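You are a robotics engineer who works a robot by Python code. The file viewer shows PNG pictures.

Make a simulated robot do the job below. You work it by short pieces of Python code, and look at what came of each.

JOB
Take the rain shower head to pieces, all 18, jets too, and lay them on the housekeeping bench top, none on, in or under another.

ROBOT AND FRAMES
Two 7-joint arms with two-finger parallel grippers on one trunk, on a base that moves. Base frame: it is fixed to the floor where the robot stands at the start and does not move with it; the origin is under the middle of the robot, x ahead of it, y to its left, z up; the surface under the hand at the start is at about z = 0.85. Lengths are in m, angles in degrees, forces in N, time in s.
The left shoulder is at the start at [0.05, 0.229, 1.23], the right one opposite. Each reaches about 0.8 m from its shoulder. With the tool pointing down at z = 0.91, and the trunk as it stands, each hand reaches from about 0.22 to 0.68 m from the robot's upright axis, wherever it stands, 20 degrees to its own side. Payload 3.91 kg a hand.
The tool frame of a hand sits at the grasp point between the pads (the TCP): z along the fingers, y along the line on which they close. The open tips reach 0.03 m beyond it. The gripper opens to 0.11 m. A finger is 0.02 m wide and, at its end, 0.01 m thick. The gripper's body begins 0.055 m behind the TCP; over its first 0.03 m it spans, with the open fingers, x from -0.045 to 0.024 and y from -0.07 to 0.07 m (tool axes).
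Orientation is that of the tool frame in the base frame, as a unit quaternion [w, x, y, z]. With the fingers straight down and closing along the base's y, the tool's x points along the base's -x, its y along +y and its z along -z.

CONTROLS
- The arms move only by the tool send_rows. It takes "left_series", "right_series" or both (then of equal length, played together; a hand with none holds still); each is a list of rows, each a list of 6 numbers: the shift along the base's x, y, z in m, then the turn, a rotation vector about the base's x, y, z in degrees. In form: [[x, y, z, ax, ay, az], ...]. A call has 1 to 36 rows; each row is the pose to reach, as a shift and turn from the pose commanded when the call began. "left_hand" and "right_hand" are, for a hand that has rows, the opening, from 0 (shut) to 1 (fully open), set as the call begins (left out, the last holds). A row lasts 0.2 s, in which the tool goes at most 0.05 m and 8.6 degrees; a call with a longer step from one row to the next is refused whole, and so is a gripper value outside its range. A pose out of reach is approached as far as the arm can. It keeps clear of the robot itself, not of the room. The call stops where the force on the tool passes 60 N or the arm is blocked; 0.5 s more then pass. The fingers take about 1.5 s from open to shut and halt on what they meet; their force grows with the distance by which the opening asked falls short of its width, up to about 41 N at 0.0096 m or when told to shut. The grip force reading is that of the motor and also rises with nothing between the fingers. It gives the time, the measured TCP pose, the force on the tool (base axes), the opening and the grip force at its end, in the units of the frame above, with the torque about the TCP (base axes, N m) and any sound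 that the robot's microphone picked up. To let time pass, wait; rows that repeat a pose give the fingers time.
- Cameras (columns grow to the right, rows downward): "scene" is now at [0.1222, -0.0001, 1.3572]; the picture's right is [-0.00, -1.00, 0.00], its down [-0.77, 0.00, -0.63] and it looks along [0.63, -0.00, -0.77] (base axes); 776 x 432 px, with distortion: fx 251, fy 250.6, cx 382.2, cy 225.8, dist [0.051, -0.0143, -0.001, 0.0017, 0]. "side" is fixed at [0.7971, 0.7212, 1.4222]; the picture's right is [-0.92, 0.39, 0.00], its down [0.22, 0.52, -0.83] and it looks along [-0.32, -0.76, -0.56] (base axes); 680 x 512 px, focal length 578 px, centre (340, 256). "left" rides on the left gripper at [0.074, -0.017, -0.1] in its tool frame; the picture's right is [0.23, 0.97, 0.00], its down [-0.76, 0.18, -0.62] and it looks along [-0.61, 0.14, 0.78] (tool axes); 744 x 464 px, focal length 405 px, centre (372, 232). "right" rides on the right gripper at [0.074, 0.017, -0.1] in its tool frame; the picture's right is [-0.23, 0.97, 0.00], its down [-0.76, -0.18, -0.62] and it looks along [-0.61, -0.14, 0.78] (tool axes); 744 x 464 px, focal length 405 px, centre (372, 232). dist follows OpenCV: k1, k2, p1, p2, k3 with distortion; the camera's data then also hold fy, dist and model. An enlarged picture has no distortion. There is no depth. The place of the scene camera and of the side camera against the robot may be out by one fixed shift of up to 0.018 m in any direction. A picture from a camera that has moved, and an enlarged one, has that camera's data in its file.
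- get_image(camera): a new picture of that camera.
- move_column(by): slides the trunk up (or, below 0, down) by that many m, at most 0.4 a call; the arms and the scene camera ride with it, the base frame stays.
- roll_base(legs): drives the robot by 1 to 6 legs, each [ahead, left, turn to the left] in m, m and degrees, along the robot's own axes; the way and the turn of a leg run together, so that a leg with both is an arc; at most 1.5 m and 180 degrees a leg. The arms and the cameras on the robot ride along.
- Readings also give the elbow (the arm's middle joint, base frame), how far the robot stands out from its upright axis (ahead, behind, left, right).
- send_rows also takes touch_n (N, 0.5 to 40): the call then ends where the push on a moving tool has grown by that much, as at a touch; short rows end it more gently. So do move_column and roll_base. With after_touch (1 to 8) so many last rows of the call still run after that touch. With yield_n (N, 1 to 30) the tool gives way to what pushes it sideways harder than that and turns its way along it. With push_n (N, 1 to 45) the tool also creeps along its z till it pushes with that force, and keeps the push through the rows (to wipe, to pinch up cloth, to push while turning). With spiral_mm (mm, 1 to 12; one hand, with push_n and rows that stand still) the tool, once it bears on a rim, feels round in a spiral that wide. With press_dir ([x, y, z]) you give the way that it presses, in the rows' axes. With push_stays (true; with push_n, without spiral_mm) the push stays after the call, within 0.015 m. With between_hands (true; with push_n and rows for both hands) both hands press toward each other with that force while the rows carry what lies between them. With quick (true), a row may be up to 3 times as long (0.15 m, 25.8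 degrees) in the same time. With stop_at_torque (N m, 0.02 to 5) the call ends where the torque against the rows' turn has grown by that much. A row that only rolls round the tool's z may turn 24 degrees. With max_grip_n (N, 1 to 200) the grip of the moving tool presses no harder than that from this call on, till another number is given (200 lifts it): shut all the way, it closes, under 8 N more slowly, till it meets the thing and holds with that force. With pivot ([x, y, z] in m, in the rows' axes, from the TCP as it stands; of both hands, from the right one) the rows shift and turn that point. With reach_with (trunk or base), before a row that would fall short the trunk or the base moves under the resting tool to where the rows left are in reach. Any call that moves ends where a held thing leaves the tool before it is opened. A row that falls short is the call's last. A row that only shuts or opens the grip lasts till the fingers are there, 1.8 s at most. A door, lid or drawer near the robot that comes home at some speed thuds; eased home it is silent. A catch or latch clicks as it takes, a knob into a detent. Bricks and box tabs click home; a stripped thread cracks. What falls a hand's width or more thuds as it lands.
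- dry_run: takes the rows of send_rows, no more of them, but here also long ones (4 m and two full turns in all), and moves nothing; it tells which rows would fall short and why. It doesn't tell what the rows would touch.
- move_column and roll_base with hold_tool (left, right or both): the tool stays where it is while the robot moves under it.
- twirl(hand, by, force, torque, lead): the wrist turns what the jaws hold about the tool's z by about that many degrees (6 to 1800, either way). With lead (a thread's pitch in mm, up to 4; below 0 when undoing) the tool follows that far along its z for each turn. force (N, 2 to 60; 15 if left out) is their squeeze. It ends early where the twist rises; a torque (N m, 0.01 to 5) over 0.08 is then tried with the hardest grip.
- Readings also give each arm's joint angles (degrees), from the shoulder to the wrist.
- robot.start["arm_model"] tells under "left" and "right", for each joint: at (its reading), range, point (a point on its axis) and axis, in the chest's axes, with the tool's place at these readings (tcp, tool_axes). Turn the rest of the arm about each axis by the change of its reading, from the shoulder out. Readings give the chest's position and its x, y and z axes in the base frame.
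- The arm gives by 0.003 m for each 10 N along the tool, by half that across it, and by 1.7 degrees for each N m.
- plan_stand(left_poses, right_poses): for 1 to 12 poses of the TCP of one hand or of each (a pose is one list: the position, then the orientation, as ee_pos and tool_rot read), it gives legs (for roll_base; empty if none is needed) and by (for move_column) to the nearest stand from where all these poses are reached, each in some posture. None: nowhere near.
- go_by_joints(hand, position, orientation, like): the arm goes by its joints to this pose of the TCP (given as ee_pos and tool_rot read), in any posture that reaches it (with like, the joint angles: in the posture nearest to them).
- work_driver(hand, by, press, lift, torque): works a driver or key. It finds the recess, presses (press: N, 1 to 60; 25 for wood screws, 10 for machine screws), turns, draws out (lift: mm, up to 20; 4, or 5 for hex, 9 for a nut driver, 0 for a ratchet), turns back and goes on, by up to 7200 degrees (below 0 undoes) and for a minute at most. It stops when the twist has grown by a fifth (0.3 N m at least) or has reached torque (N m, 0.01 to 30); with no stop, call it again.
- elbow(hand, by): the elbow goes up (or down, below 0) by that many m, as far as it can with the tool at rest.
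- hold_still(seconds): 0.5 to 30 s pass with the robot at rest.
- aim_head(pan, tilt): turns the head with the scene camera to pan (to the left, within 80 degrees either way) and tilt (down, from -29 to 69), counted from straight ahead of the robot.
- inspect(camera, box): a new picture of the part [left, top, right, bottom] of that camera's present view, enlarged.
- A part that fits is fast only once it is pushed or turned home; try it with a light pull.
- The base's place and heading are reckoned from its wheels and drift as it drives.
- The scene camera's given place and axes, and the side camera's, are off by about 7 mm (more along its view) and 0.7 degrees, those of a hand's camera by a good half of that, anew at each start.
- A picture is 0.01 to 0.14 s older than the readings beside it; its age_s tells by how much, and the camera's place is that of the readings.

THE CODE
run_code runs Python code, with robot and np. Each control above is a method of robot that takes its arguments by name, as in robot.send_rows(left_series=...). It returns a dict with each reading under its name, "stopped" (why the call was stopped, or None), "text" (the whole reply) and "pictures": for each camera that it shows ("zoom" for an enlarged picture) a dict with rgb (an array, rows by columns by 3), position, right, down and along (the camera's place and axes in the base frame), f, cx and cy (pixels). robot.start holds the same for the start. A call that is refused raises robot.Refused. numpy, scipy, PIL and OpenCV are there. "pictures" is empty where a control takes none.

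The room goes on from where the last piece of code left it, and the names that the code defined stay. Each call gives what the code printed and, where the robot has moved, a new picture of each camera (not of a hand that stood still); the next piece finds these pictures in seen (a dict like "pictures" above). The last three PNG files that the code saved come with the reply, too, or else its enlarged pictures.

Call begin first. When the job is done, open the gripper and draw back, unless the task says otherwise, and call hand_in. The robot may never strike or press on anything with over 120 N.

Request:
begin()

```text
The code runs in /workdir/runs/start0.
clock: 0.0
left_ee_pos: [0.3017, 0.1813, 1.1759]
left_tool_rot: [0.001, -0.002, 1.0, -0.001]
left_wrist_force: [-0.2, -0.5, -0.7]
left_torque: [-0.01, 0.02, -0.02]
left_width: 0.1103
left_finger_force: 0.1
left_joint angles: [107.0, 53.2, -77.5, 130.5, 115.3, -102.5, 81.4]
left_elbow: [0.2395, 0.4653, 1.2938]
right_ee_pos: [0.3999, -0.1179, 1.1207]
right_tool_rot: [0.0, 0.0, 1.0, 0.001]
right_wrist_force: [-0.3, 0.0, 0.0]
right_torque: [-0.02, 0.01, -0.03]
right_width: 0.1101
right_finger_force: 0.0
right_joint angles: [82.4, 33.6, -65.7, 111.6, -88.5, 110.9, -103.0]
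right_elbow: [0.3158, -0.3853, 1.2031]
trunk travel left (down, up): [-0.45, 0.053]
robot x, y, heading: [-0.0013, 0.0013, 0.3]
stands out: [0.445, 0.295, 0.529, 0.453]
chest position: [0.0004, -0.0004, 1.2295]
chest axes: [[1.0, 0.0, 0.0], [0.0, 1.0, 0.0], [0.0, 0.0, 1.0]]
head pan, tilt: [-0.1, 50.7]
at 0 s; pictures: scene, right, left, side
```

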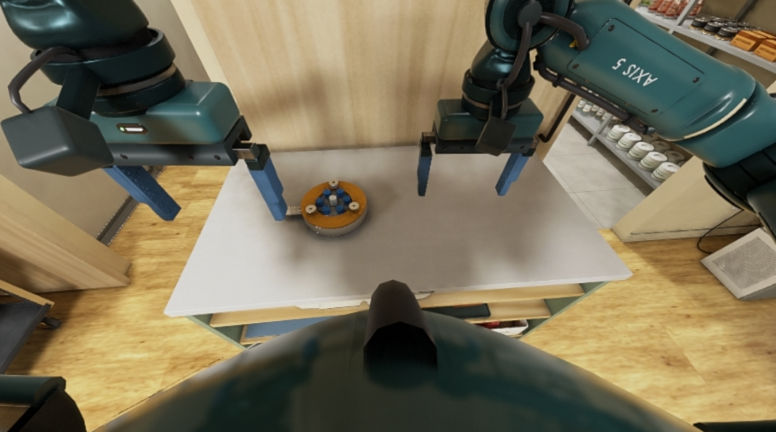

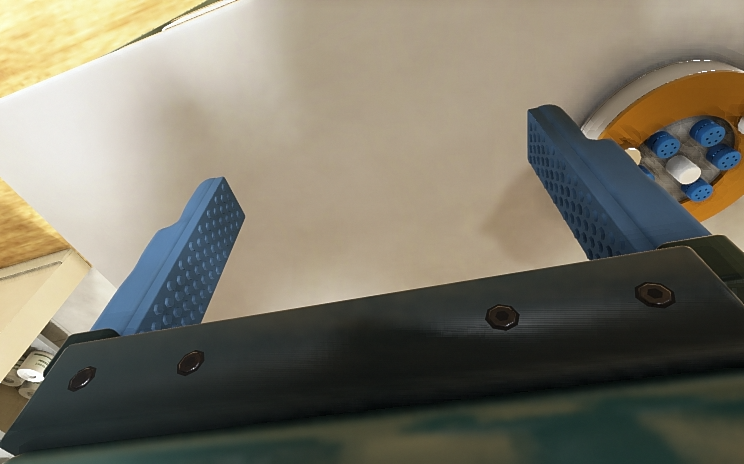

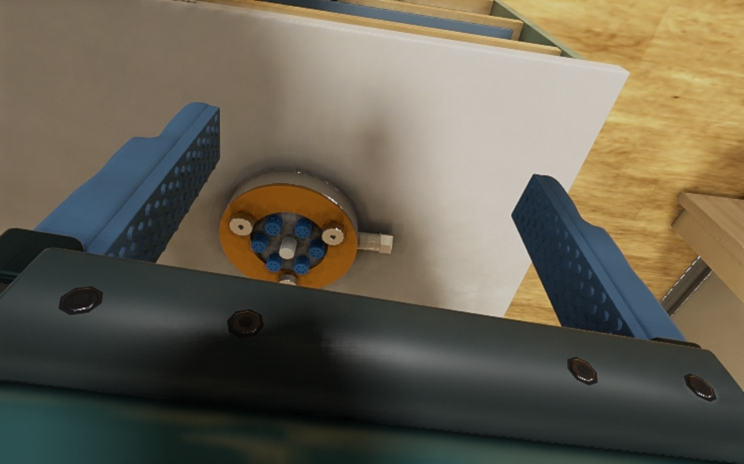

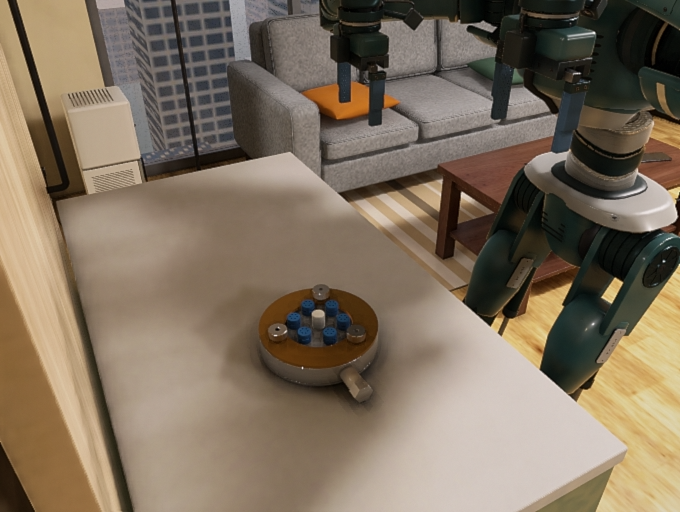

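```python
from PIL import Image
import json
print(robot.start.keys())
def save(p,name): Image.fromarray(p['rgb']).save(name)
r=robot.inspect(camera='side',box=[240,265,400,415]); save(r['pictures']['zoom'],'a.png'); zs=r['pictures']['zoom']
print({k:v for k,v in zs.items() if k!='rgb'}, zs['rgb'].shape)
r=robot.inspect(camera='left',box=[200,150,410,300]); save(r['pictures']['zoom'],'b.png'); zl=r['pictures']['zoom']
r=robot.inspect(camera='scene',box=[275,165,385,250]); save(r['pictures']['zoom'],'c.png'); zc=r['pictures']['zoom']
print(robot.start['arm_model'])
```

```text
dict_keys(['stopped', 'text', 'clock', 'left_ee_pos', 'left_tool_rot', 'left_wrist_force', 'left_torque', 'left_width', 'left_finger_force', 'left_joint angles', 'left_elbow', 'right_ee_pos', 'right_tool_rot', 'right_wrist_force', 'right_torque', 'right_width', 'right_finger_force', 'right_joint angles', 'right_elbow', 'trunk travel left (down, up)', 'robot x, y, heading', 'stands out', 'chest position', 'chest axes', 'head pan, tilt', 'pictures', 'arm_model'])
{'position': array([0.7971, 0.7212, 1.4222]), 'right': array([-0.9209,  0.3899,  0.    ]), 'down': array([ 0.2183,  0.5156, -0.8285]), 'along': array([-0.3231, -0.763 , -0.5599]), 'f': 1972.4, 'cx': 408.3, 'cy': -30.7, 'age_s': 0.051} (512, 680, 3)
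{'left': {'at': [107.04, 53.19, -77.47, 130.51, 115.29, -102.48, 81.42], 'range': [[-66.0, 170.0], [-23.0, 147.0], [-147.0, 147.0], [2.0, 144.0], [-164.0, 164.0], [-115.0, 115.0], [-172.0, 172.0]], 'point': [[0.05, 0.1646, 0.0], [0.05, 0.229, 0.0], [0.1033, 0.3035, 0.0163], [0.2412, 0.4655, 0.0632], [0.273, 0.3775, 0.0924], [0.3031, 0.1807, 0.1368], [0.3032, 0.1806, 0.0818]], 'axis': [[0.0, -1.0, 0.0], [-0.2931, 0.0, 0.9561], [-0.5728, -0.8007, -0.1756], [0.4522, -0.13, -0.8824], [-0.1477, 0.9647, -0.2178], [-0.9885, -0.1514, -0.0001], [-0.0003, 0.0018, 1.0]], 'slides': [False, False, False, False, False, False, False], 'tcp': [0.3032, 0.1803, -0.0532], 'tool_axes': [[-1.0, -0.0021, -0.0003], [-0.0021, 1.0, -0.0018], [0.0003, -0.0018, -1.0]]}, 'right': {'at': [82.44, 33.59, -65.75, 111.64, -88.54, 110.93, -103.03], 'range': [[-66.0, 170.0], [-23.0, 147.0], [-147.0, 147.0], [2.0, 144.0], [-164.0, 164.0], [-115.0, 115.0], [-172.0, 172.0]], 'point': [[0.05, -0.1646, 0.0], [0.05, -0.229, 0.0], [0.1268, -0.2804, -0.0102], [0.3171, -0.3853, -0.0272], [0.3567, -0.3026, 0.0076], [0.3997, -0.117, 0.0805], [0.3997, -0.117, 0.0255]], 'axis': [[0.0, -1.0, 0.0], [-0.1316, 0.0, -0.9913], [0.8258, -0.5532, -0.1096], [-0.1053, -0.3422, 0.9337], [0.2105, 0.91, 0.3572], [-0.9743, 0.2253, 0.0001], [0.0, 0.0, -1.0]], 'slides': [False, False, False, False, False, False, False], 'tcp': [0.3997, -0.117, -0.1095], 'tool_axes': [[-1.0, -0.0002, 0.0], [-0.0002, 1.0, 0.0], [0.0, 0.0, -1.0]]}}
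at 0 s; pictures: a.png, b.png, c.png
```

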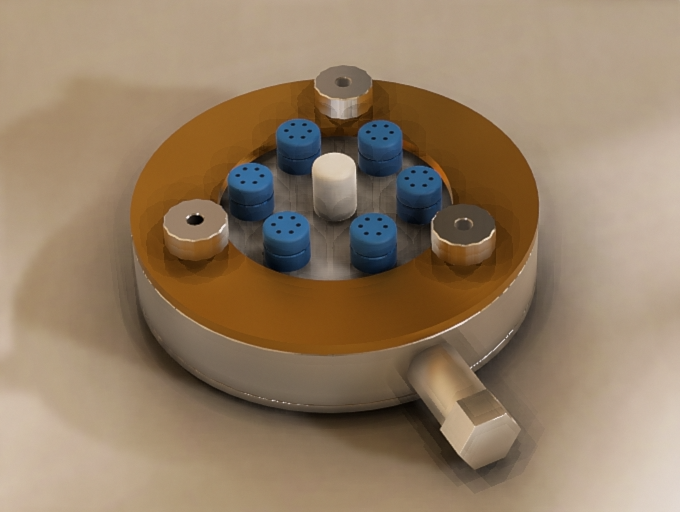

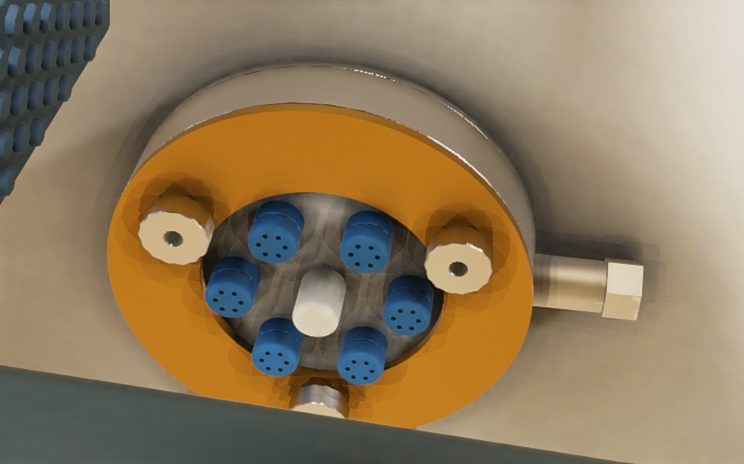

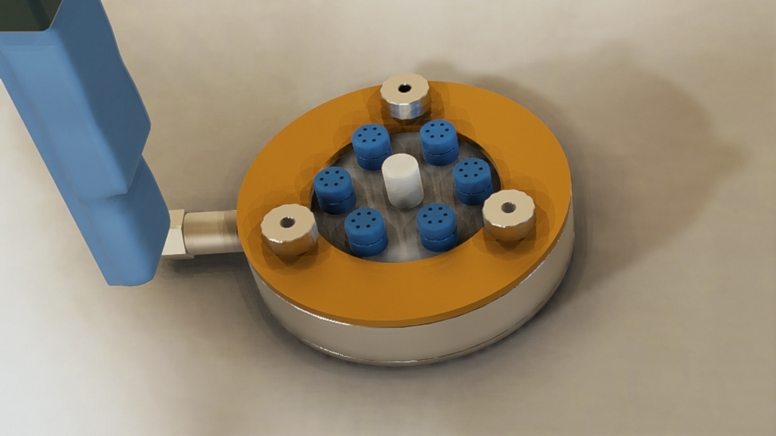

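```python
import cv2
from scipy.spatial.transform import Rotation as Rot
np.set_printoptions(precision=4,suppress=True,linewidth=150)
def ray(p,u,v):
    if p.get('dist') is not None and np.any(p['dist']):
        K=np.array([[p['f'],0,p['cx']],[0,p.get('fy',p['f']),p['cy']],[0,0,1.]])
        x,y=cv2.undistortPoints(np.array([[[u,v]]],float),K,np.array(p['dist'],float))[0,0]
    else:
        x,y=(u-p['cx'])/p['f'],(v-p['cy'])/p['f']
    d=np.array(p['along'])+x*np.array(p['right'])+y*np.array(p['down'])
    return np.array(p['position']),d/np.linalg.norm(d)
def onz(p,u,v,z):
    o,d=ray(p,u,v); return o+d*(z-o[2])/d[2]
def proj(p,X):
    d=np.array(X)-np.array(p['position']); z=d@p['along']
    return np.array([p['cx']+p['f']*(d@p['right'])/z,p['cy']+p['f']*(d@p['down'])/z])
def tri(obs):
    A=np.zeros((3,3));b=np.zeros(3);rs=[ray(*o) for o in obs]
    for o,d in rs:
        M=np.eye(3)-np.outer(d,d);A+=M;b+=M@o
    X=np.linalg.solve(A,b)
    return X,[round(float(np.linalg.norm(np.cross(X-o,d))),4) for o,d in rs]
# nuts: far, left(+y), right(-y)
print('far',tri([(zs,196,219),(zc,404,89)]))
print('nutL',tri([(zs,464,224),(zc,287,223),(zl,457,269)]))
print('nutR',tri([(zs,343,81),(zc,509,207),(zl,173,238)]))
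print('knob',tri([(zs,334,164),(zc,400,166),(zl,315,319)]))
print('jet',tri([(zs,420,177),(zc,364,218),(zl,364,252)]))
for P in (zs,zc,zl): print({k:v for k,v in P.items() if k!='rgb'})
S=robot.start['pictures']
print({k:v for k,v in S['scene'].items() if k!='rgb'})
for uv in [(165,314),(632,277),(240,155),(530,145)]: print(onz(S['scene'],*uv,0.85))
for uv in [(627,450),(291,152),(57,201)]: print(onz(S['side'],*uv,0.85))
print(tri([(S['scene'],165,314),(S['side'],627,450),(S['left'],628,70)]))
print(tri([(S['scene'],632,277),(S['side'],291,152)]))
```

```text
far (array([0.6448, 0.1346, 0.8998]), [0.0045, 0.0045])
nutL (array([0.5467, 0.1834, 0.8987]), [0.0014, 0.0081, 0.0074])
nutR (array([0.5568, 0.0755, 0.8983]), [0.002, 0.0077, 0.0061])
knob (array([0.5824, 0.1322, 0.9021]), [0.0016, 0.0079, 0.0071])
jet (array([0.5503, 0.1469, 0.8962]), [0.0015, 0.009, 0.008])
{'position': array([0.7971, 0.7212, 1.4222]), 'right': array([-0.9209,  0.3899,  0.    ]), 'down': array([ 0.2183,  0.5156, -0.8285]), 'along': array([-0.3231, -0.763 , -0.5599]), 'f': 1972.4, 'cx': 408.3, 'cy': -30.7, 'age_s': 0.051}
{'position': array([ 0.1222, -0.0001,  1.3572]), 'right': array([-0.0018, -1.    ,  0.    ]), 'down': array([-0.7739,  0.0014, -0.6333]), 'along': array([ 0.6333, -0.0011, -0.7739]), 'f': 1289.0, 'cx': 654.1, 'cy': 311.5, 'age_s': 0.022}
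{'position': array([0.2295, 0.165 , 1.2772]), 'right': array([-0.23  ,  0.9732, -0.0011]), 'down': array([0.7613, 0.1806, 0.6227]), 'along': array([ 0.6063,  0.1424, -0.7824]), 'f': 1252.6, 'cx': 579.3, 'cy': 253.7, 'age_s': 0.032}
{'position': array([ 0.1222, -0.0001,  1.3572]), 'right': array([-0.0018, -1.    ,  0.    ]), 'down': array([-0.7739,  0.0014, -0.6333]), 'along': array([ 0.6333, -0.0011, -0.7739]), 'f': 251.0, 'cx': 382.2, 'cy': 225.8, 'fy': 250.6, 'dist': array([ 0.051 , -0.0143, -0.001 ,  0.0017,  0.    ]), 'model': 'radial', 'age_s': 0.022}
[0.3113 0.4307 0.85  ]
[ 0.3922 -0.5403  0.85  ]
[0.8423 0.4719 0.85  ]
[ 0.8959 -0.5097  0.85  ]
[0.3142 0.4507 0.85  ]
[ 0.4011 -0.517   0.85  ]
[ 0.9246 -0.4719  0.85  ]
(array([0.3055, 0.4462, 0.8414]), [0.0118, 0.0011, 0.0126])
(array([ 0.3941, -0.5456,  0.8404]), [0.0038, 0.0038])
at 0 s; pictures: none, as the robot has not moved
```

```python
ST={'r':robot.start}
def upd(r):
    if 'left_ee_pos' in r: ST['r']=r
    return r
def q2R(q): return Rot.from_quat([q[1],q[2],q[3],q[0]])
def R2q(R):
    q=R.as_quat(); return [q[3],q[0],q[1],q[2]]
def pos(h): return np.array(ST['r'][h+'_ee_pos'],float)
def rot(h): return q2R(ST['r'][h+'_tool_rot'])
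DOWN=q2R([0,0,1,0])
def Rd(yaw): return Rot.from_euler('z',yaw,degrees=True)*DOWN
def yaw(h):
    m=(rot(h)*DOWN.inv()).as_matrix(); return np.degrees(np.arctan2(m[1,0],m[0,0]))
def brief(r,h):
    print(h,'t',r.get('clock'),'pos',np.array(r[h+'_ee_pos']),'yaw %.1f'%yaw(h),'F',r[h+'_wrist_force'],'T',r[h+'_torque'],'w',r[h+'_width'],'g',r[h+'_finger_force'],'stop',r['stopped'])
def mkrows(h,p,R=None,step=0.04,ang=7.5,minn=1):
    d=np.array(p,float)-pos(h)
    rv=np.zeros(3) if R is None else (R*rot(h).inv()).as_rotvec(degrees=True)
    n=max(minn,int(np.ceil(np.linalg.norm(d)/step)),int(np.ceil(np.linalg.norm(rv)/ang)))
    return [list(np.r_[d,rv]*(i+1)/n) for i in range(n)]
def goto(h,p,R=None,step=0.04,ang=7.5,grip=None,hold=0,quiet=False,**kw):
    rows=mkrows(h,p,R,step,ang); rows+= [rows[-1]]*hold
    assert len(rows)<=36,len(rows)
    a={h+'_series':rows}
    if grip is not None: a[h+'_hand']=grip
    r=upd(robot.send_rows(**a,**kw))
    if not quiet or r['stopped']: brief(r,h)
    return r
def shift(h,d,step=0.04,rv=(0,0,0),grip=None,hold=0,quiet=False,**kw):
    d=np.array(d,float);rv=np.array(rv,float)
    n=max(1,int(np.ceil(np.linalg.norm(d)/step-1e-6)),int(np.ceil(np.linalg.norm(rv)/7.5)))
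    rows=[list(np.r_[d,rv]*(i+1)/n) for i in range(n)]; rows+=[rows[-1]]*hold
    a={h+'_series':rows}
    if grip is not None: a[h+'_hand']=grip
    r=upd(robot.send_rows(**a,**kw))
    if not quiet or r['stopped']: brief(r,h)
    return r
def grip(h,w,n=3,**kw):
    r=upd(robot.send_rows(**{h+'_series':[[0]*6]*n,h+'_hand':float(np.clip(w/0.11,0,1))},**kw)); brief(r,h); return r
def img(c):
    p=robot.get_image(camera=c)['pictures'][c]
    if c in('left','right'): p['tp']=pos(c);p['tR']=rot(c)
    return p
def zoom(c,box,name=None):
    p=robot.inspect(camera=c,box=[int(b) for b in box])['pictures']['zoom']
    if c in('left','right'): p['tp']=pos(c);p['tR']=rot(c)
    if name: save(p,name)
    return p
r=goto('left',[0.50,0.12,1.02],Rd(0),hold=2)
print(r['text'])
V=[]
p=img('left'); V.append(p)
```

```text
left t 2.0 pos [0.5013 0.117  1.0192] yaw 0.2 F [-0.8, 0.1, 0.1] T [0.01, 0.0, 0.04] w 0.1103 g 0.0 stop None
clock: 2.0
left_ee_pos: [0.5013, 0.117, 1.0192]
left_tool_rot: [0.0, -0.002, 1.0, -0.001]
left_wrist_force: [-0.8, 0.1, 0.1]
left_mean force: [1.16, -0.08, -0.52]
left_torque: [0.01, 0.0, 0.04]
left_width: 0.1103
left_finger_force: 0.0
left_joint angles: [89.0, 29.3, -91.4, 88.0, 89.3, -88.1, 58.9]
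left_elbow: [0.3299, 0.3617, 1.2199]
right_ee_pos: [0.3995, -0.1176, 1.1209]
right_tool_rot: [0.0, 0.0, 1.0, 0.001]
right_wrist_force: [-0.7, -0.5, -0.3]
right_mean force: [0.23, 0.34, 0.15]
right_torque: [0.0, -0.02, 0.01]
right_width: 0.1101
right_finger_force: 0.1
right_joint angles: [83.0, 33.4, -65.4, 111.4, -88.0, 111.4, -102.9]
right_elbow: [0.3212, -0.3784, 1.1991]
left joints allow a turn about the tool's z of: [230.0, -110.0]
trunk travel left (down, up): [-0.45, 0.053]
robot x, y, heading: [-0.0013, 0.0013, 0.3]
stands out: [0.549, 0.295, 0.425, 0.452]
chest position: [-0.0013, 0.0016, 1.2255]
chest axes: [[1.0, 0.0001, 0.0003], [-0.0001, 1.0, -0.0001], [-0.0003, 0.0001, 1.0]]
head pan, tilt: [-0.1, 50.7]
at 2 s; pictures: scene, left, side
```

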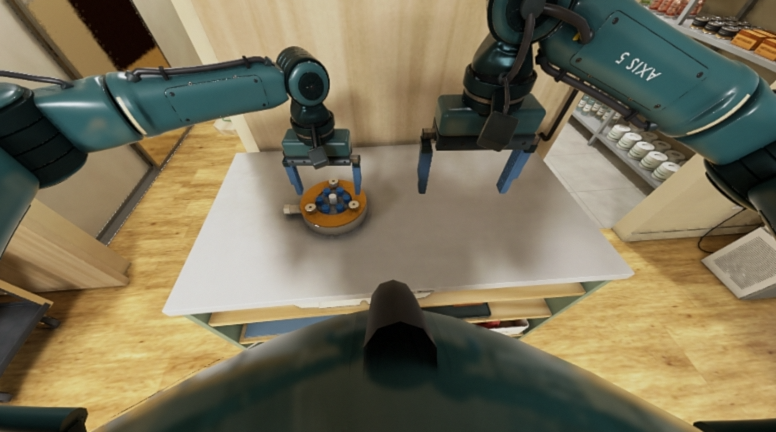

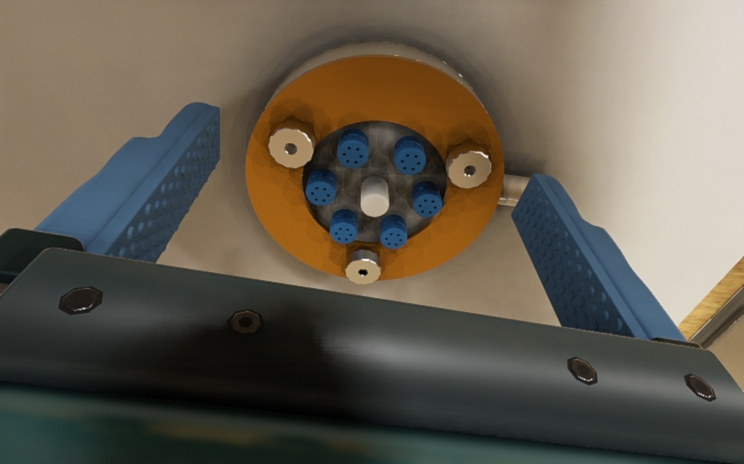

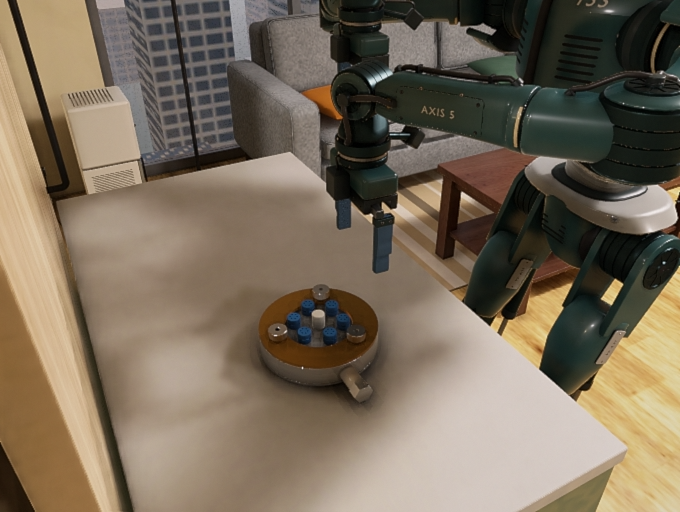

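```python
Z=[]
Z.append(zoom('left',[230,30,530,300],'a.png'))
zoom('left',[290,110,460,260],'b.png')
zoom('side',[275,280,365,355],'c.png')
```

```text
at 2 s; pictures: a.png, b.png, c.png
```

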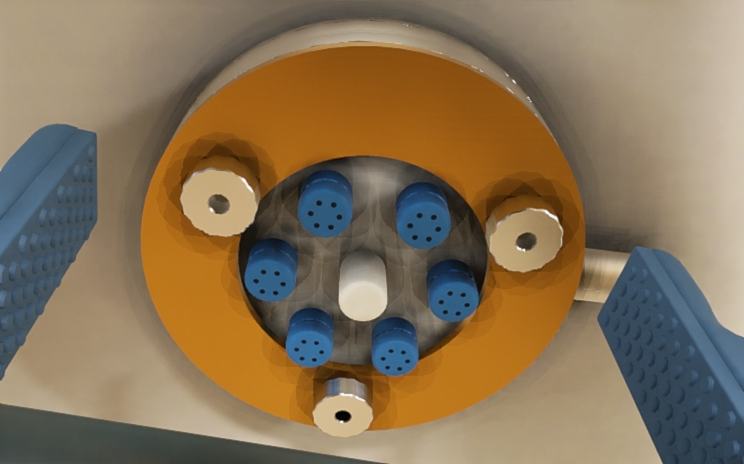

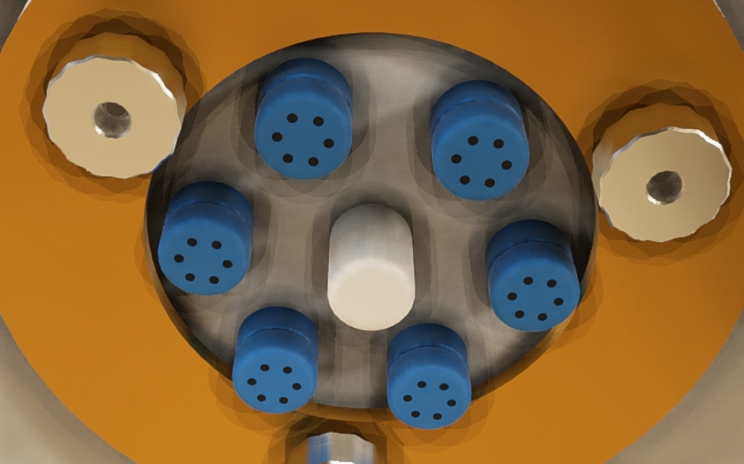

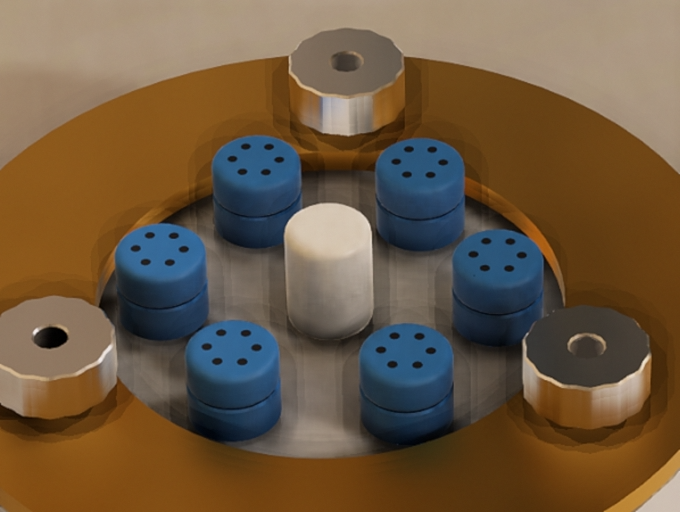

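```python
def ony(p,u,v,y):
    o,d=ray(p,u,v); return o+d*(y-o[1])/d[1]
for uv in [(545,360),(560,380),(585,240),(660,265)]: print(uv,ony(S['side'],*uv,0.13))
for uv in [(465,300),(490,260)]: print(uv,ony(S['side'],*uv,-0.13))
zoom('side',[440,130,680,420],'a.png')
q=R2q(Rd(0))
print(robot.plan_stand(left_poses=[[0.65,0.13,0.9]+q,[0.65,0.13,1.0]+q],right_poses=[[0.65,0.13,0.9]+q,[0.65,0.13,1.0]+q,[0.55,0.19,0.9]+q])['text'])
```

```text
(545, 360) [0.1184 0.13   0.6341]
(560, 380) [0.0616 0.13   0.5567]
(585, 240) [0.1019 0.13   0.9035]
(660, 265) [-0.1129  0.13    0.794 ]
(465, 300) [ 0.1239 -0.13    0.5928]
(490, 260) [ 0.0721 -0.13    0.6907]
legs: None
by: None
at 2 s; pictures: scene, side, a.png
```

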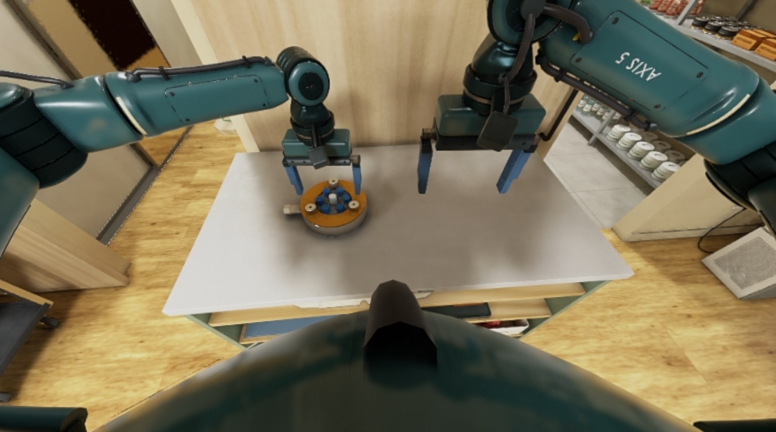

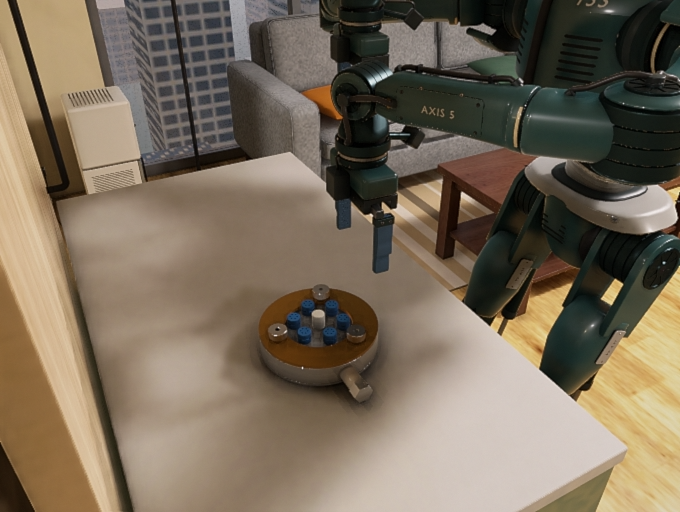

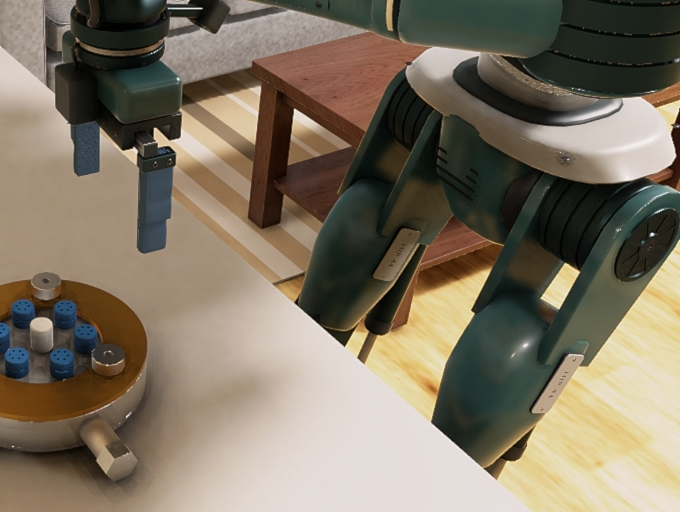

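```python
rows=mkrows('right',[0.30,-0.38,1.10],Rd(80))
print(robot.dry_run(right_series=rows)['text'])
r=goto('right',[0.30,-0.38,1.10],Rd(80),hold=1)
print(r['text'])
```

```text
right hand would fall short: row 8, 9, 10, 11 (row 8: joint 6, 7 at its end (1 is at the shoulder); short by 0.025 m and 7.0 degrees; another posture of the arm reaches the last pose; with reach_with the robot looks for a place from which the rows are in reach)
right t 4.7 pos [ 0.3356 -0.2851  1.1079] yaw 51.3 F [1.7, 0.4, 0.5] T [0.02, 0.02, 0.02] w 0.1101 g 0.0 stop None
clock: 4.7
left_ee_pos: [0.5029, 0.1176, 1.0207]
left_tool_rot: [0.001, -0.002, 1.0, -0.001]
left_wrist_force: [0.3, -0.5, 0.3]
left_torque: [-0.03, 0.02, 0.0]
left_width: 0.1103
left_finger_force: 0.0
left_joint angles: [88.4, 29.3, -91.0, 88.1, 88.7, -88.1, 58.9]
left_elbow: [0.329, 0.3672, 1.2215]
right_ee_pos: [0.3356, -0.2851, 1.1079]
right_tool_rot: [0.001, -0.433, 0.901, 0.0]
right_wrist_force: [1.7, 0.4, 0.5]
right_torque: [0.02, 0.02, 0.02]
right_width: 0.1101
right_finger_force: 0.0
right_joint angles: [59.0, 66.0, -39.0, 129.2, -85.7, 114.6, -172.7]
right_elbow: [0.1754, -0.5052, 1.1722]
right hand out of reach, approached as far as the arm can: row 8 (row 8: joint 6, 7 at its end (1 is at the shoulder); short by 0.025 m and 7.0 degrees)
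right joints allow a turn about the tool's z of: [340.0, 0.0]
trunk travel left (down, up): [-0.445, 0.058]
robot x, y, heading: [-0.0013, 0.0013, 0.3]
stands out: [0.549, 0.295, 0.425, 0.579]
chest position: [0.0002, -0.001, 1.2286]
chest axes: [[1.0, 0.0, -0.0005], [0.0, 1.0, 0.0], [0.0005, 0.0, 1.0]]
head pan, tilt: [-0.1, 50.7]
at 5 s; pictures: scene, right, side
```

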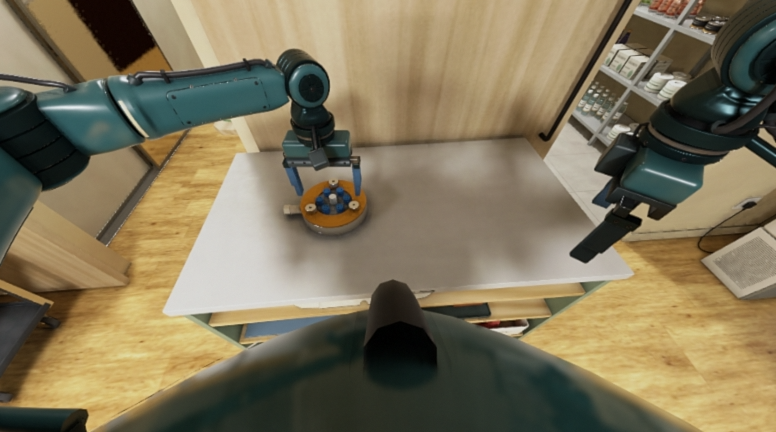

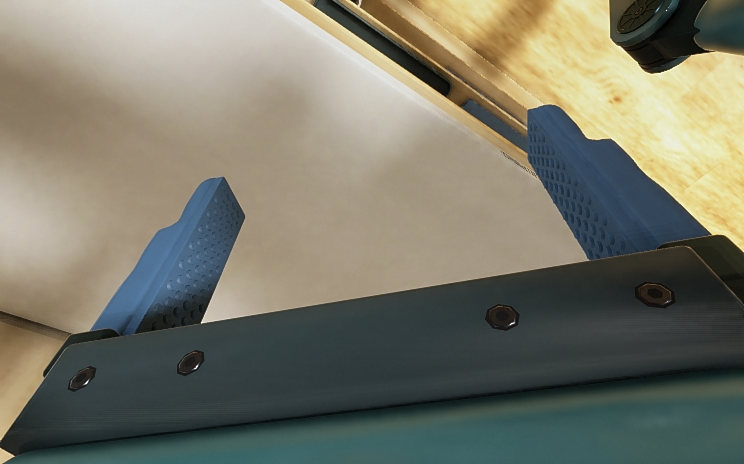

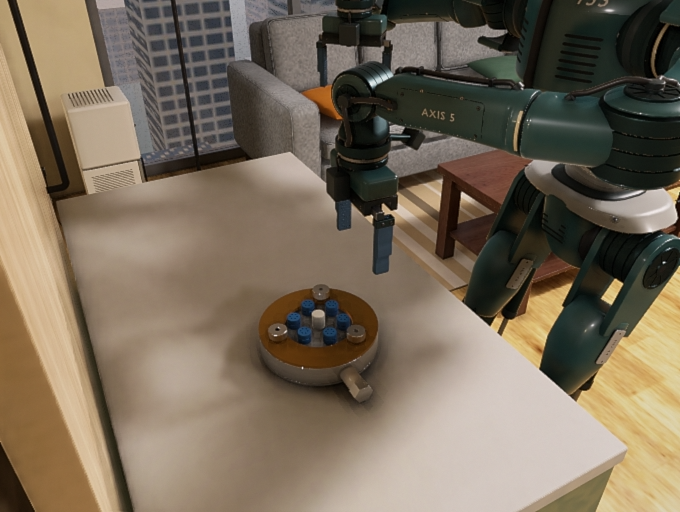

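```python
p=seen['right']
for uv in [(610,35),(650,72)]:
    for y in (-0.1,-0.17): print(uv,ony(p,*uv,y))
    print(onz(p,*uv,0.1),onz(p,*uv,0.45))
print(onz(p,440,10,0.0),onz(p,530,95,0.0),onz(p,300,10,0.85),onz(p,530,175,0.85))
```

```text
(610, 35) [ 0.2128 -0.1     0.8009]
(610, 35) [ 0.2321 -0.17    0.9245]
[0.1032 0.2971 0.1   ] [0.1579 0.0988 0.45  ]
(650, 72) [ 0.2217 -0.1     0.886 ]
(650, 72) [ 0.2383 -0.17    0.9837]
[0.088  0.4633 0.1   ] [0.1475 0.2124 0.45  ]
[ 0.3325 -0.0564  0.    ] [0.3292 0.3158 0.    ] [ 0.3611 -0.3357  0.85  ] [ 0.3441 -0.0726  0.85  ]
at 5 s; pictures: none, as the robot has not moved
```

```python
goto('right',[0.40,-0.22,1.10],Rd(0))
goto('left',[0.42,0.18,1.08],Rd(0))
r=upd(robot.roll_base(legs=[[0.07,0.10,0]]))
print(r['text'])
```

```text
right t 6.5 pos [ 0.3999 -0.219   1.1   ] yaw -0.1 F [-0.1, 0.3, 0.3] T [0.0, -0.03, -0.01] w 0.1101 g 0.1 stop None
left t 7.8 pos [0.4186 0.1802 1.0813] yaw -0.3 F [0.0, 0.9, -0.5] T [0.03, 0.03, 0.01] w 0.1103 g 0.1 stop None
clock: 12.4
left_ee_pos: [0.4663, 0.2453, 1.0796]
left_tool_rot: [0.0, 0.003, 1.0, 0.0]
left_wrist_force: [-0.1, 0.0, 0.2]
left_torque: [0.02, 0.0, -0.04]
left_width: 0.1103
left_finger_force: 0.1
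left_joint angles: [92.9, 47.3, -86.6, 112.1, 94.0, -94.4, 64.6]
left_elbow: [0.3204, 0.5062, 1.2447]
right_ee_pos: [0.4467, -0.1549, 1.0994]
right_tool_rot: [0.001, 0.0, 1.0, -0.003]
right_wrist_force: [0.2, 1.2, 0.3]
right_torque: [-0.01, 0.0, -0.01]
right_width: 0.1101
right_finger_force: 0.2
right_joint angles: [81.5, 53.4, -68.9, 116.5, -88.4, 105.1, -117.7]
right_elbow: [0.2947, -0.4025, 1.209]
trunk travel left (down, up): [-0.454, 0.049]
robot x, y, heading: [0.0457, 0.0661, 0.1]
stands out: [0.464, 0.295, 0.504, 0.534]
chest position: [0.0469, 0.0641, 1.2337]
chest axes: [[1.0, -0.0007, 0.0], [0.0007, 1.0, 0.0], [0.0, 0.0, 1.0]]
head pan, tilt: [-0.1, 50.7]
stops so far: 1
stopped in leg 1: the robot was blocked (the scanner: something stands in the base's way); the commanded pose is now the measured one
at 12 s; pictures: scene, right, left, side
```

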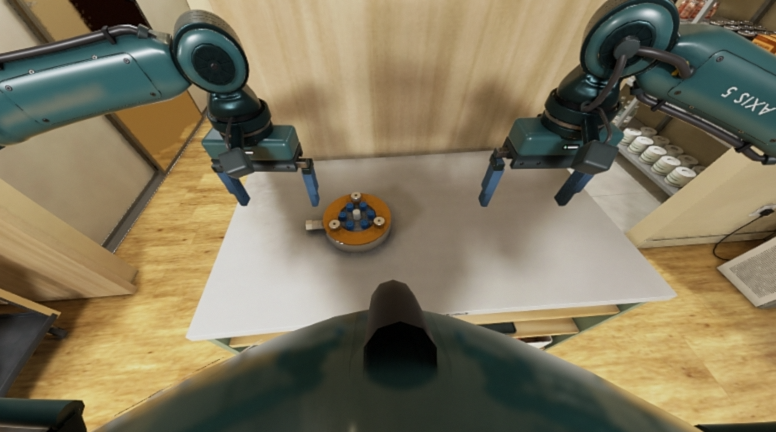

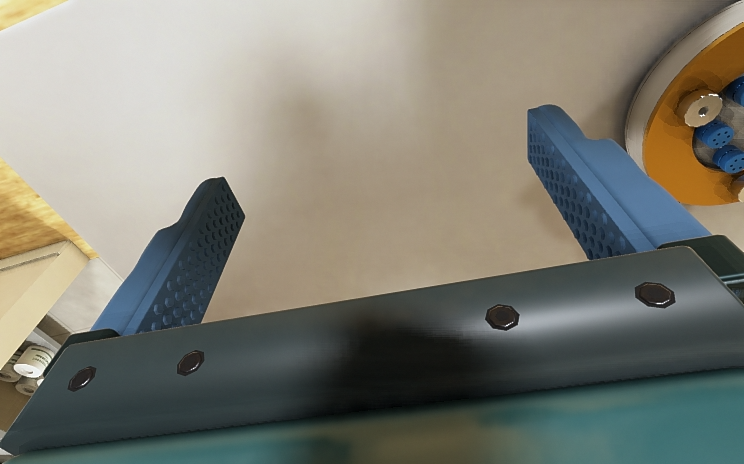

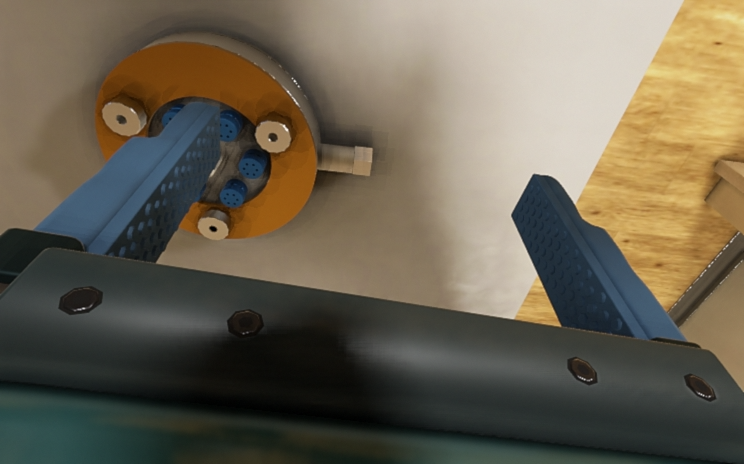

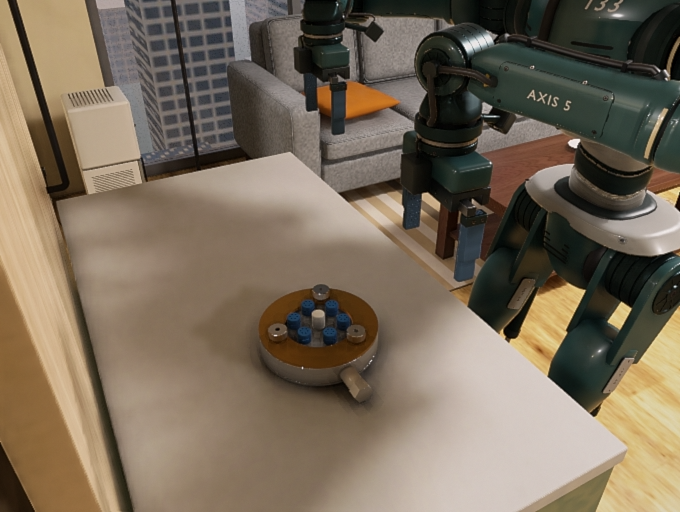

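```python
from scipy import ndimage as ndi
C=np.array([0.578,0.130,0.895])
def boxfor(p,X,rad):
    c=proj(p,X); d=(np.array(X)-p['position'])@p['along']; s=p['f']*rad/d
    H,W=p['rgb'].shape[:2]
    return [max(0,c[0]-s*1.3),max(0,c[1]-s),min(W,c[0]+s*1.3),min(H,c[1]+s)]
def view(h,X,yw,dz,back,rad=0.05,name=None,side=0):
    d=Rot.from_euler('z',yw,degrees=True).apply([-back,side,0])
    goto(h,np.array(X)+d+[0,0,dz],Rd(yw),hold=2,quiet=True)
    p=img(h)
    return zoom(h,boxfor(p,X,rad),name)
def dots(p):
    im=p['rgb'].astype(float)
    blue=(im[...,2]>im[...,0]*1.5+8)
    blue=ndi.binary_opening(blue,iterations=1)
    fill=ndi.binary_fill_holes(blue)
    holes=fill&~blue
    lab,n=ndi.label(holes)
    out=[]
    for i in range(1,n+1):
        m=lab==i
        if 6<m.sum()<400 and im[m].mean()<60:
            out.append(np.array(ndi.center_of_mass(m))[::-1])
    return np.array(out)
CV=[]
for yw,dz,back in [(0,0.10,0.06),(0,0.055,0.03),(40,0.07,0.04),(-45,0.07,0.04),(-90,0.07,0.04),(-90,0.17,0.10)]:
    p=view('left',C,yw,dz,back,name='v%d.png'%len(CV)); CV.append(p)
    print(yw,p['tp'],round(yaw('left'),1),len(dots(p)))
```

```text
0 [0.516  0.1295 0.9967] 0.1 36
0 [0.5498 0.1324 0.9501] 0.1 37
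40 [0.548  0.1036 0.9637] 39.5 36
-45 [0.5473 0.1573 0.9649] -45.0 36
-90 [0.5791 0.1696 0.9661] -90.2 36
-90 [0.5774 0.2339 1.0653] -89.4 36
at 23 s; pictures: scene, left, side, v3.png, v4.png, v5.png
```

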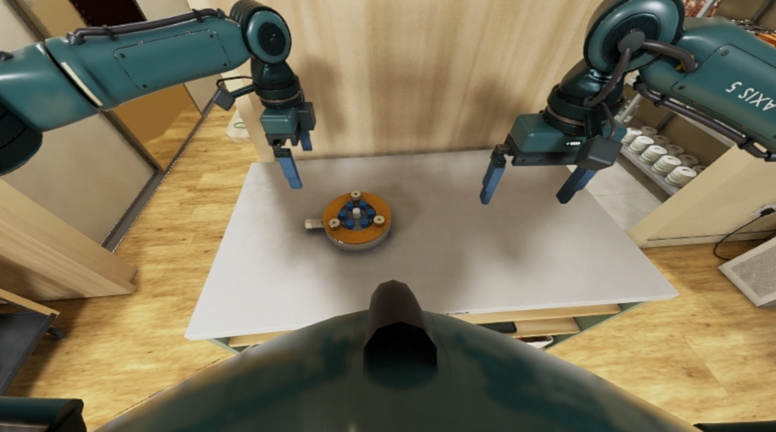

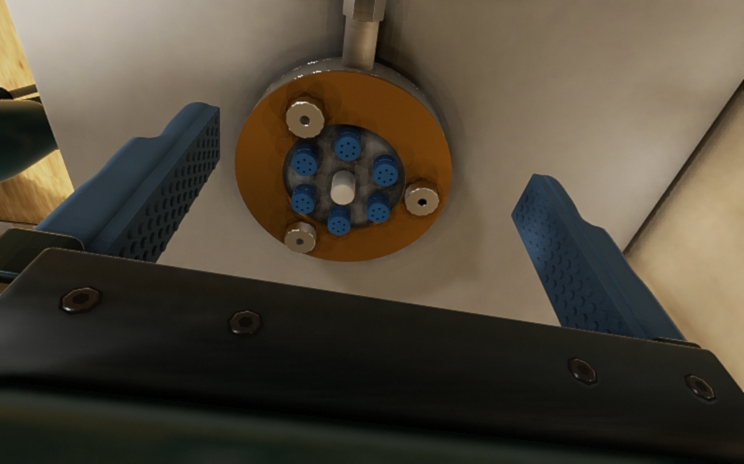

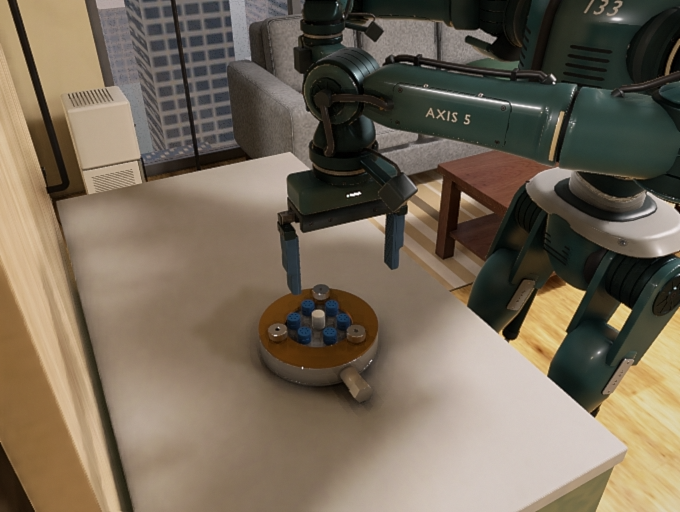

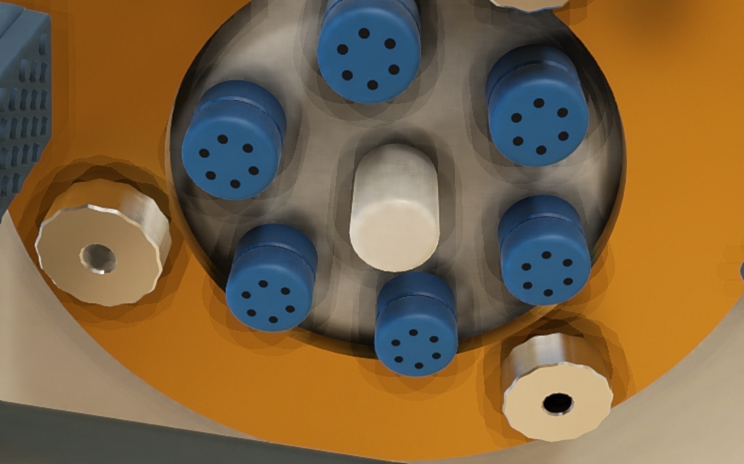

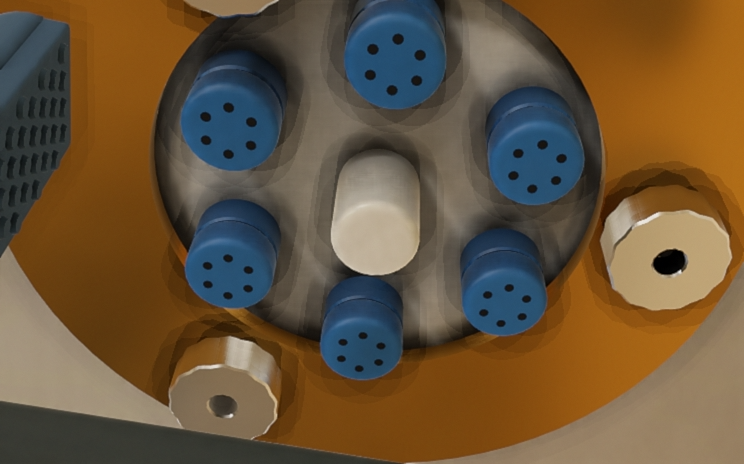

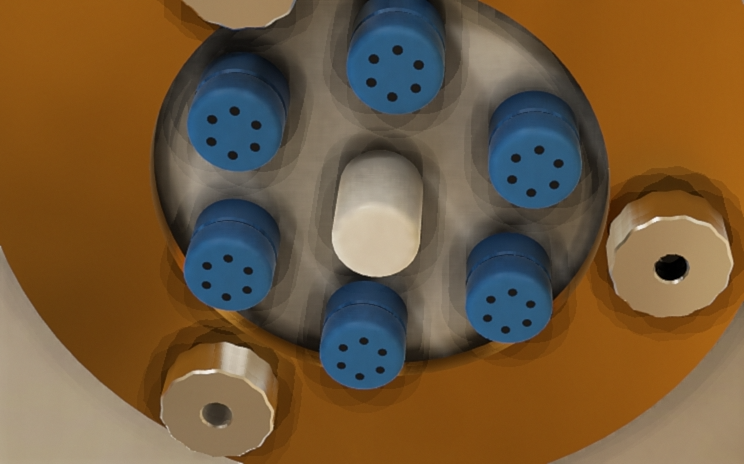

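```python
from scipy.optimize import least_squares
from scipy.cluster.hierarchy import fcluster,linkage
def jetcent(p,z=0.895):
    D=dots(p); W=np.array([onz(p,*d,z)[:2] for d in D])
    lab=fcluster(linkage(W,'single'),0.0075,'distance')
    out=[]
    for l in set(lab):
        m=lab==l
        if m.sum()==6:
            c=W[m].mean(0); out.append((c,proj(p,[*c,z])))
    return out
CAL={'left':np.zeros(6),'right':np.zeros(6)}
def fix(p,h=None,cal=None):
    c=CAL[h] if cal is None else cal
    R=p['tR']; q=dict(p)
    dR=R*Rot.from_rotvec(c[3:])*R.inv()
    q['position']=np.array(p['position'])+R.apply(c[:3])
    for k in('right','down','along'): q[k]=dR.apply(p[k])
    return q
def jobs(views):
    obs=[]
    for i,p in enumerate(views):
        js=jetcent(p); cc=np.mean([c for c,_ in js],0) if len(js)==6 else C[:2]
        for c,uv in js:
            a=np.degrees(np.arctan2(*(c-cc)[::-1])); k=int(np.round((a-33)/60))%6
            obs.append((i,k,uv))
        print(i,len(js),cc)
    return obs
obs=jobs(CV)
def bundle(views,obs,J0,fixJ=False):
    n=len(views)
    def res(x):
        cal=x[:6];J=x[6:24].reshape(6,3);e=x[24:].reshape(n,6)
        out=[]
        Q=[]
        for i,p in enumerate(views):
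            q=fix(p,cal=cal); dR=Rot.from_rotvec(e[i,3:])
            q['position']=p['tp']+dR.apply(q['position']-p['tp'])+e[i,:3]
            for k in('right','down','along'): q[k]=dR.apply(q[k])
            Q.append(q)
        for i,k,uv in obs: out+=list((proj(Q[i],J[k])-uv)/0.7)
        out+=list(cal[:3]/0.004)+list(cal[3:]/0.008)+list((e[:,:3]/0.0005).ravel())+list((e[:,3:]/0.0015).ravel())
        if fixJ: out+=list(((J-J0)/0.0007).ravel())
        return np.array(out)
    s=least_squares(res,np.r_[np.zeros(6),J0.ravel(),np.zeros(6*n)],x_scale=0.001)
    cov=np.linalg.inv(s.jac.T@s.jac)
    print('cost',s.cost,'cal',s.x[:6],'sd',np.sqrt(np.diag(cov))[:9]); print(s.x[6:24].reshape(6,3)); print(s.x[24:].reshape(n,6))
    return s.x[:6],s.x[6:24].reshape(6,3)
J0=np.array([C+0.033*np.array([np.cos(np.radians(33+60*k)),np.sin(np.radians(33+60*k)),0]) for k in range(6)])
CAL['left'],J=bundle(CV,obs,J0)
print(J.mean(0),np.linalg.norm(J-J.mean(0),axis=1),np.degrees(np.arctan2((J-J.mean(0))[:,1],(J-J.mean(0))[:,0])))
```

```text
0 6 [0.5776 0.1363]
1 6 [0.5751 0.1371]
2 6 [0.5745 0.1391]
3 6 [0.5777 0.1359]
4 6 [0.5783 0.1326]
5 6 [0.578  0.1322]
cost 14.446836290602326 cal [-0.0022 -0.0026 -0.0003 -0.      0.0028  0.0002] sd [0.001  0.0009 0.004  0.0032 0.0027 0.0064 0.0004 0.0004 0.0042]
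[[0.6035 0.1546 0.9003]
 [0.5714 0.1693 0.9002]
 [0.5426 0.1487 0.9   ]
 [0.546  0.1135 0.9   ]
 [0.5781 0.0988 0.9001]
 [0.6069 0.1194 0.9002]]
[[-0.0006  0.0009 -0.0004  0.001   0.0009 -0.0001]
 [ 0.0011  0.0003  0.0001  0.     -0.0003  0.0003]
 [-0.0003 -0.001  -0.0004 -0.0005 -0.0001  0.0001]
 [ 0.0006 -0.0006 -0.     -0.0002 -0.0001 -0.0003]
 [-0.0005  0.0004  0.0008 -0.0005  0.0003  0.0004]
 [-0.0002 -0.0001 -0.0001  0.      0.0001 -0.0004]]
[0.5748 0.1341 0.9001] [0.0353 0.0354 0.0353 0.0353 0.0354 0.0353] [  35.5119   95.4551  155.4478 -144.4719  -84.5235  -24.5387]
at 23 s; pictures: none, as the robot has not moved
```

```python
F=[fix(p,'left') for p in CV]
print('far',tri([(F[3],557,403),(F[4],670,262),(F[5],671,268)]))
print('R',tri([(F[3],98,258),(F[4],222,406),(F[5],216,414)]))
print('knob',tri([(F[3],394,235),(F[4],375,239),(F[5],376,242)]))
for name,(i,a,b) in dict(nut=(4,(606,262),(732,262)),knob=(4,(331,238),(419,238)),jet=(4,(345,62),(446,62))).items():
    print(name,np.linalg.norm(onz(F[i],*a,0.9)-onz(F[i],*b,0.9)))
p=fix(img('left'),'left')
for uv in [(304,120),(423,201),(300,240),(236,165),(452,170),(345,262),(345,69),(286,180),(404,180),(360,20),(360,68)]: print(uv,onz(p,*uv,0.9),onz(p,*uv,0.888))
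goto('left',[0.47,0.27,0.95],Rd(0),grip=0.0,hold=3)
pp=zoom('left',[280,90,480,290],'a.png')
r=shift('left',[0,0,-0.055],step=0.03,hold=1)
r=shift('left',[0,0,-0.035],step=0.002,touch_n=3)
print(r['text'])
```

```text
far (array([0.6373, 0.1401, 0.9023]), [0.0004, 0.0002, 0.0003])
R (array([0.5489, 0.0761, 0.901 ]), [0.0003, 0.0001, 0.0002])
knob (array([0.5752, 0.1337, 0.9048]), [0.0006, 0.0001, 0.0005])
nut 0.02701490020854229
knob 0.01843323274967179
jet 0.018594727967501945
(304, 120) [0.538  0.1842 0.9   ] [0.5371 0.1789 0.888 ]
(423, 201) [0.6386 0.1397 0.9   ] [0.6422 0.1323 0.888 ]
(300, 240) [0.5491 0.0768 0.9   ] [0.5487 0.0666 0.888 ]
(236, 165) [0.4936 0.1375 0.9   ] [0.4907 0.13   0.888 ]
(452, 170) [0.651  0.1714 0.9   ] [0.6552 0.1655 0.888 ]
(345, 262) [0.5913 0.061  0.9   ] [0.5929 0.0501 0.888 ]
(345, 69) [0.5588 0.2243 0.9   ] [0.5589 0.2207 0.888 ]
(286, 180) [0.5311 0.1333 0.9   ] [0.5299 0.1257 0.888 ]
(404, 180) [0.6186 0.1546 0.9   ] [0.6213 0.1479 0.888 ]
(360, 20) [0.562 0.254 0.9  ] [0.5622 0.2518 0.888 ]
(360, 68) [0.568  0.2271 0.9   ] [0.5685 0.2237 0.888 ]
left t 25.9 pos [0.4733 0.2681 0.9486] yaw -0.3 F [-0.5, 0.0, 0.3] T [0.01, 0.0, -0.01] w 0.0 g 32.0 stop None
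left t 26.8 pos [0.4742 0.2683 0.8951] yaw -0.5 F [-0.2, 0.4, 0.3] T [0.01, 0.02, 0.01] w 0.0 g 32.2 stop None
left t 29.2 pos [0.4708 0.2662 0.8803] yaw -0.5 F [-0.3, -0.2, 0.2] T [-0.02, 0.02, 0.02] w 0.0 g 32.3 stop stopped in row 9 (left hand): the force on the tool changed by as much as was asked; the commanded pose now lies on the row's line, as far along as the tool got
clock: 29.2
left_ee_pos: [0.4708, 0.2662, 0.8803]
left_tool_rot: [0.003, 0.004, 1.0, 0.001]
left_wrist_force: [-0.3, -0.2, 0.2]
left_torque: [-0.02, 0.02, 0.02]
left_width: 0.0
left_finger_force: 32.3
left_joint angles: [73.6, 46.4, -99.5, 103.7, 72.9, -72.4, 60.5]
left_elbow: [0.3141, 0.5051, 1.1664]
right_ee_pos: [0.4467, -0.1549, 1.0994]
right_tool_rot: [0.001, 0.0, 1.0, -0.003]
right_wrist_force: [0.2, 0.0, 0.0]
right_torque: [-0.01, 0.01, 0.01]
right_width: 0.1101
right_finger_force: 0.0
right_joint angles: [81.5, 53.4, -68.9, 116.5, -88.3, 105.1, -117.7]
right_elbow: [0.2929, -0.3987, 1.2099]
left joints allow a turn about the tool's z of: [230.0, -110.0]
trunk travel left (down, up): [-0.454, 0.049]
robot x, y, heading: [0.0457, 0.0661, 0.1]
stands out: [0.47, 0.295, 0.505, 0.534]
chest position: [0.0471, 0.0651, 1.2337]
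chest axes: [[1.0, -0.0007, 0.0001], [0.0007, 1.0, 0.0], [-0.0001, 0.0, 1.0]]
head pan, tilt: [-0.1, 50.7]
stops so far: 1
stopped in row 9 (left hand): the force on the tool changed by as much as was asked; the commanded pose now lies on the row's line, as far along as the tool got
at 29 s; pictures: scene, left, side, a.png
```

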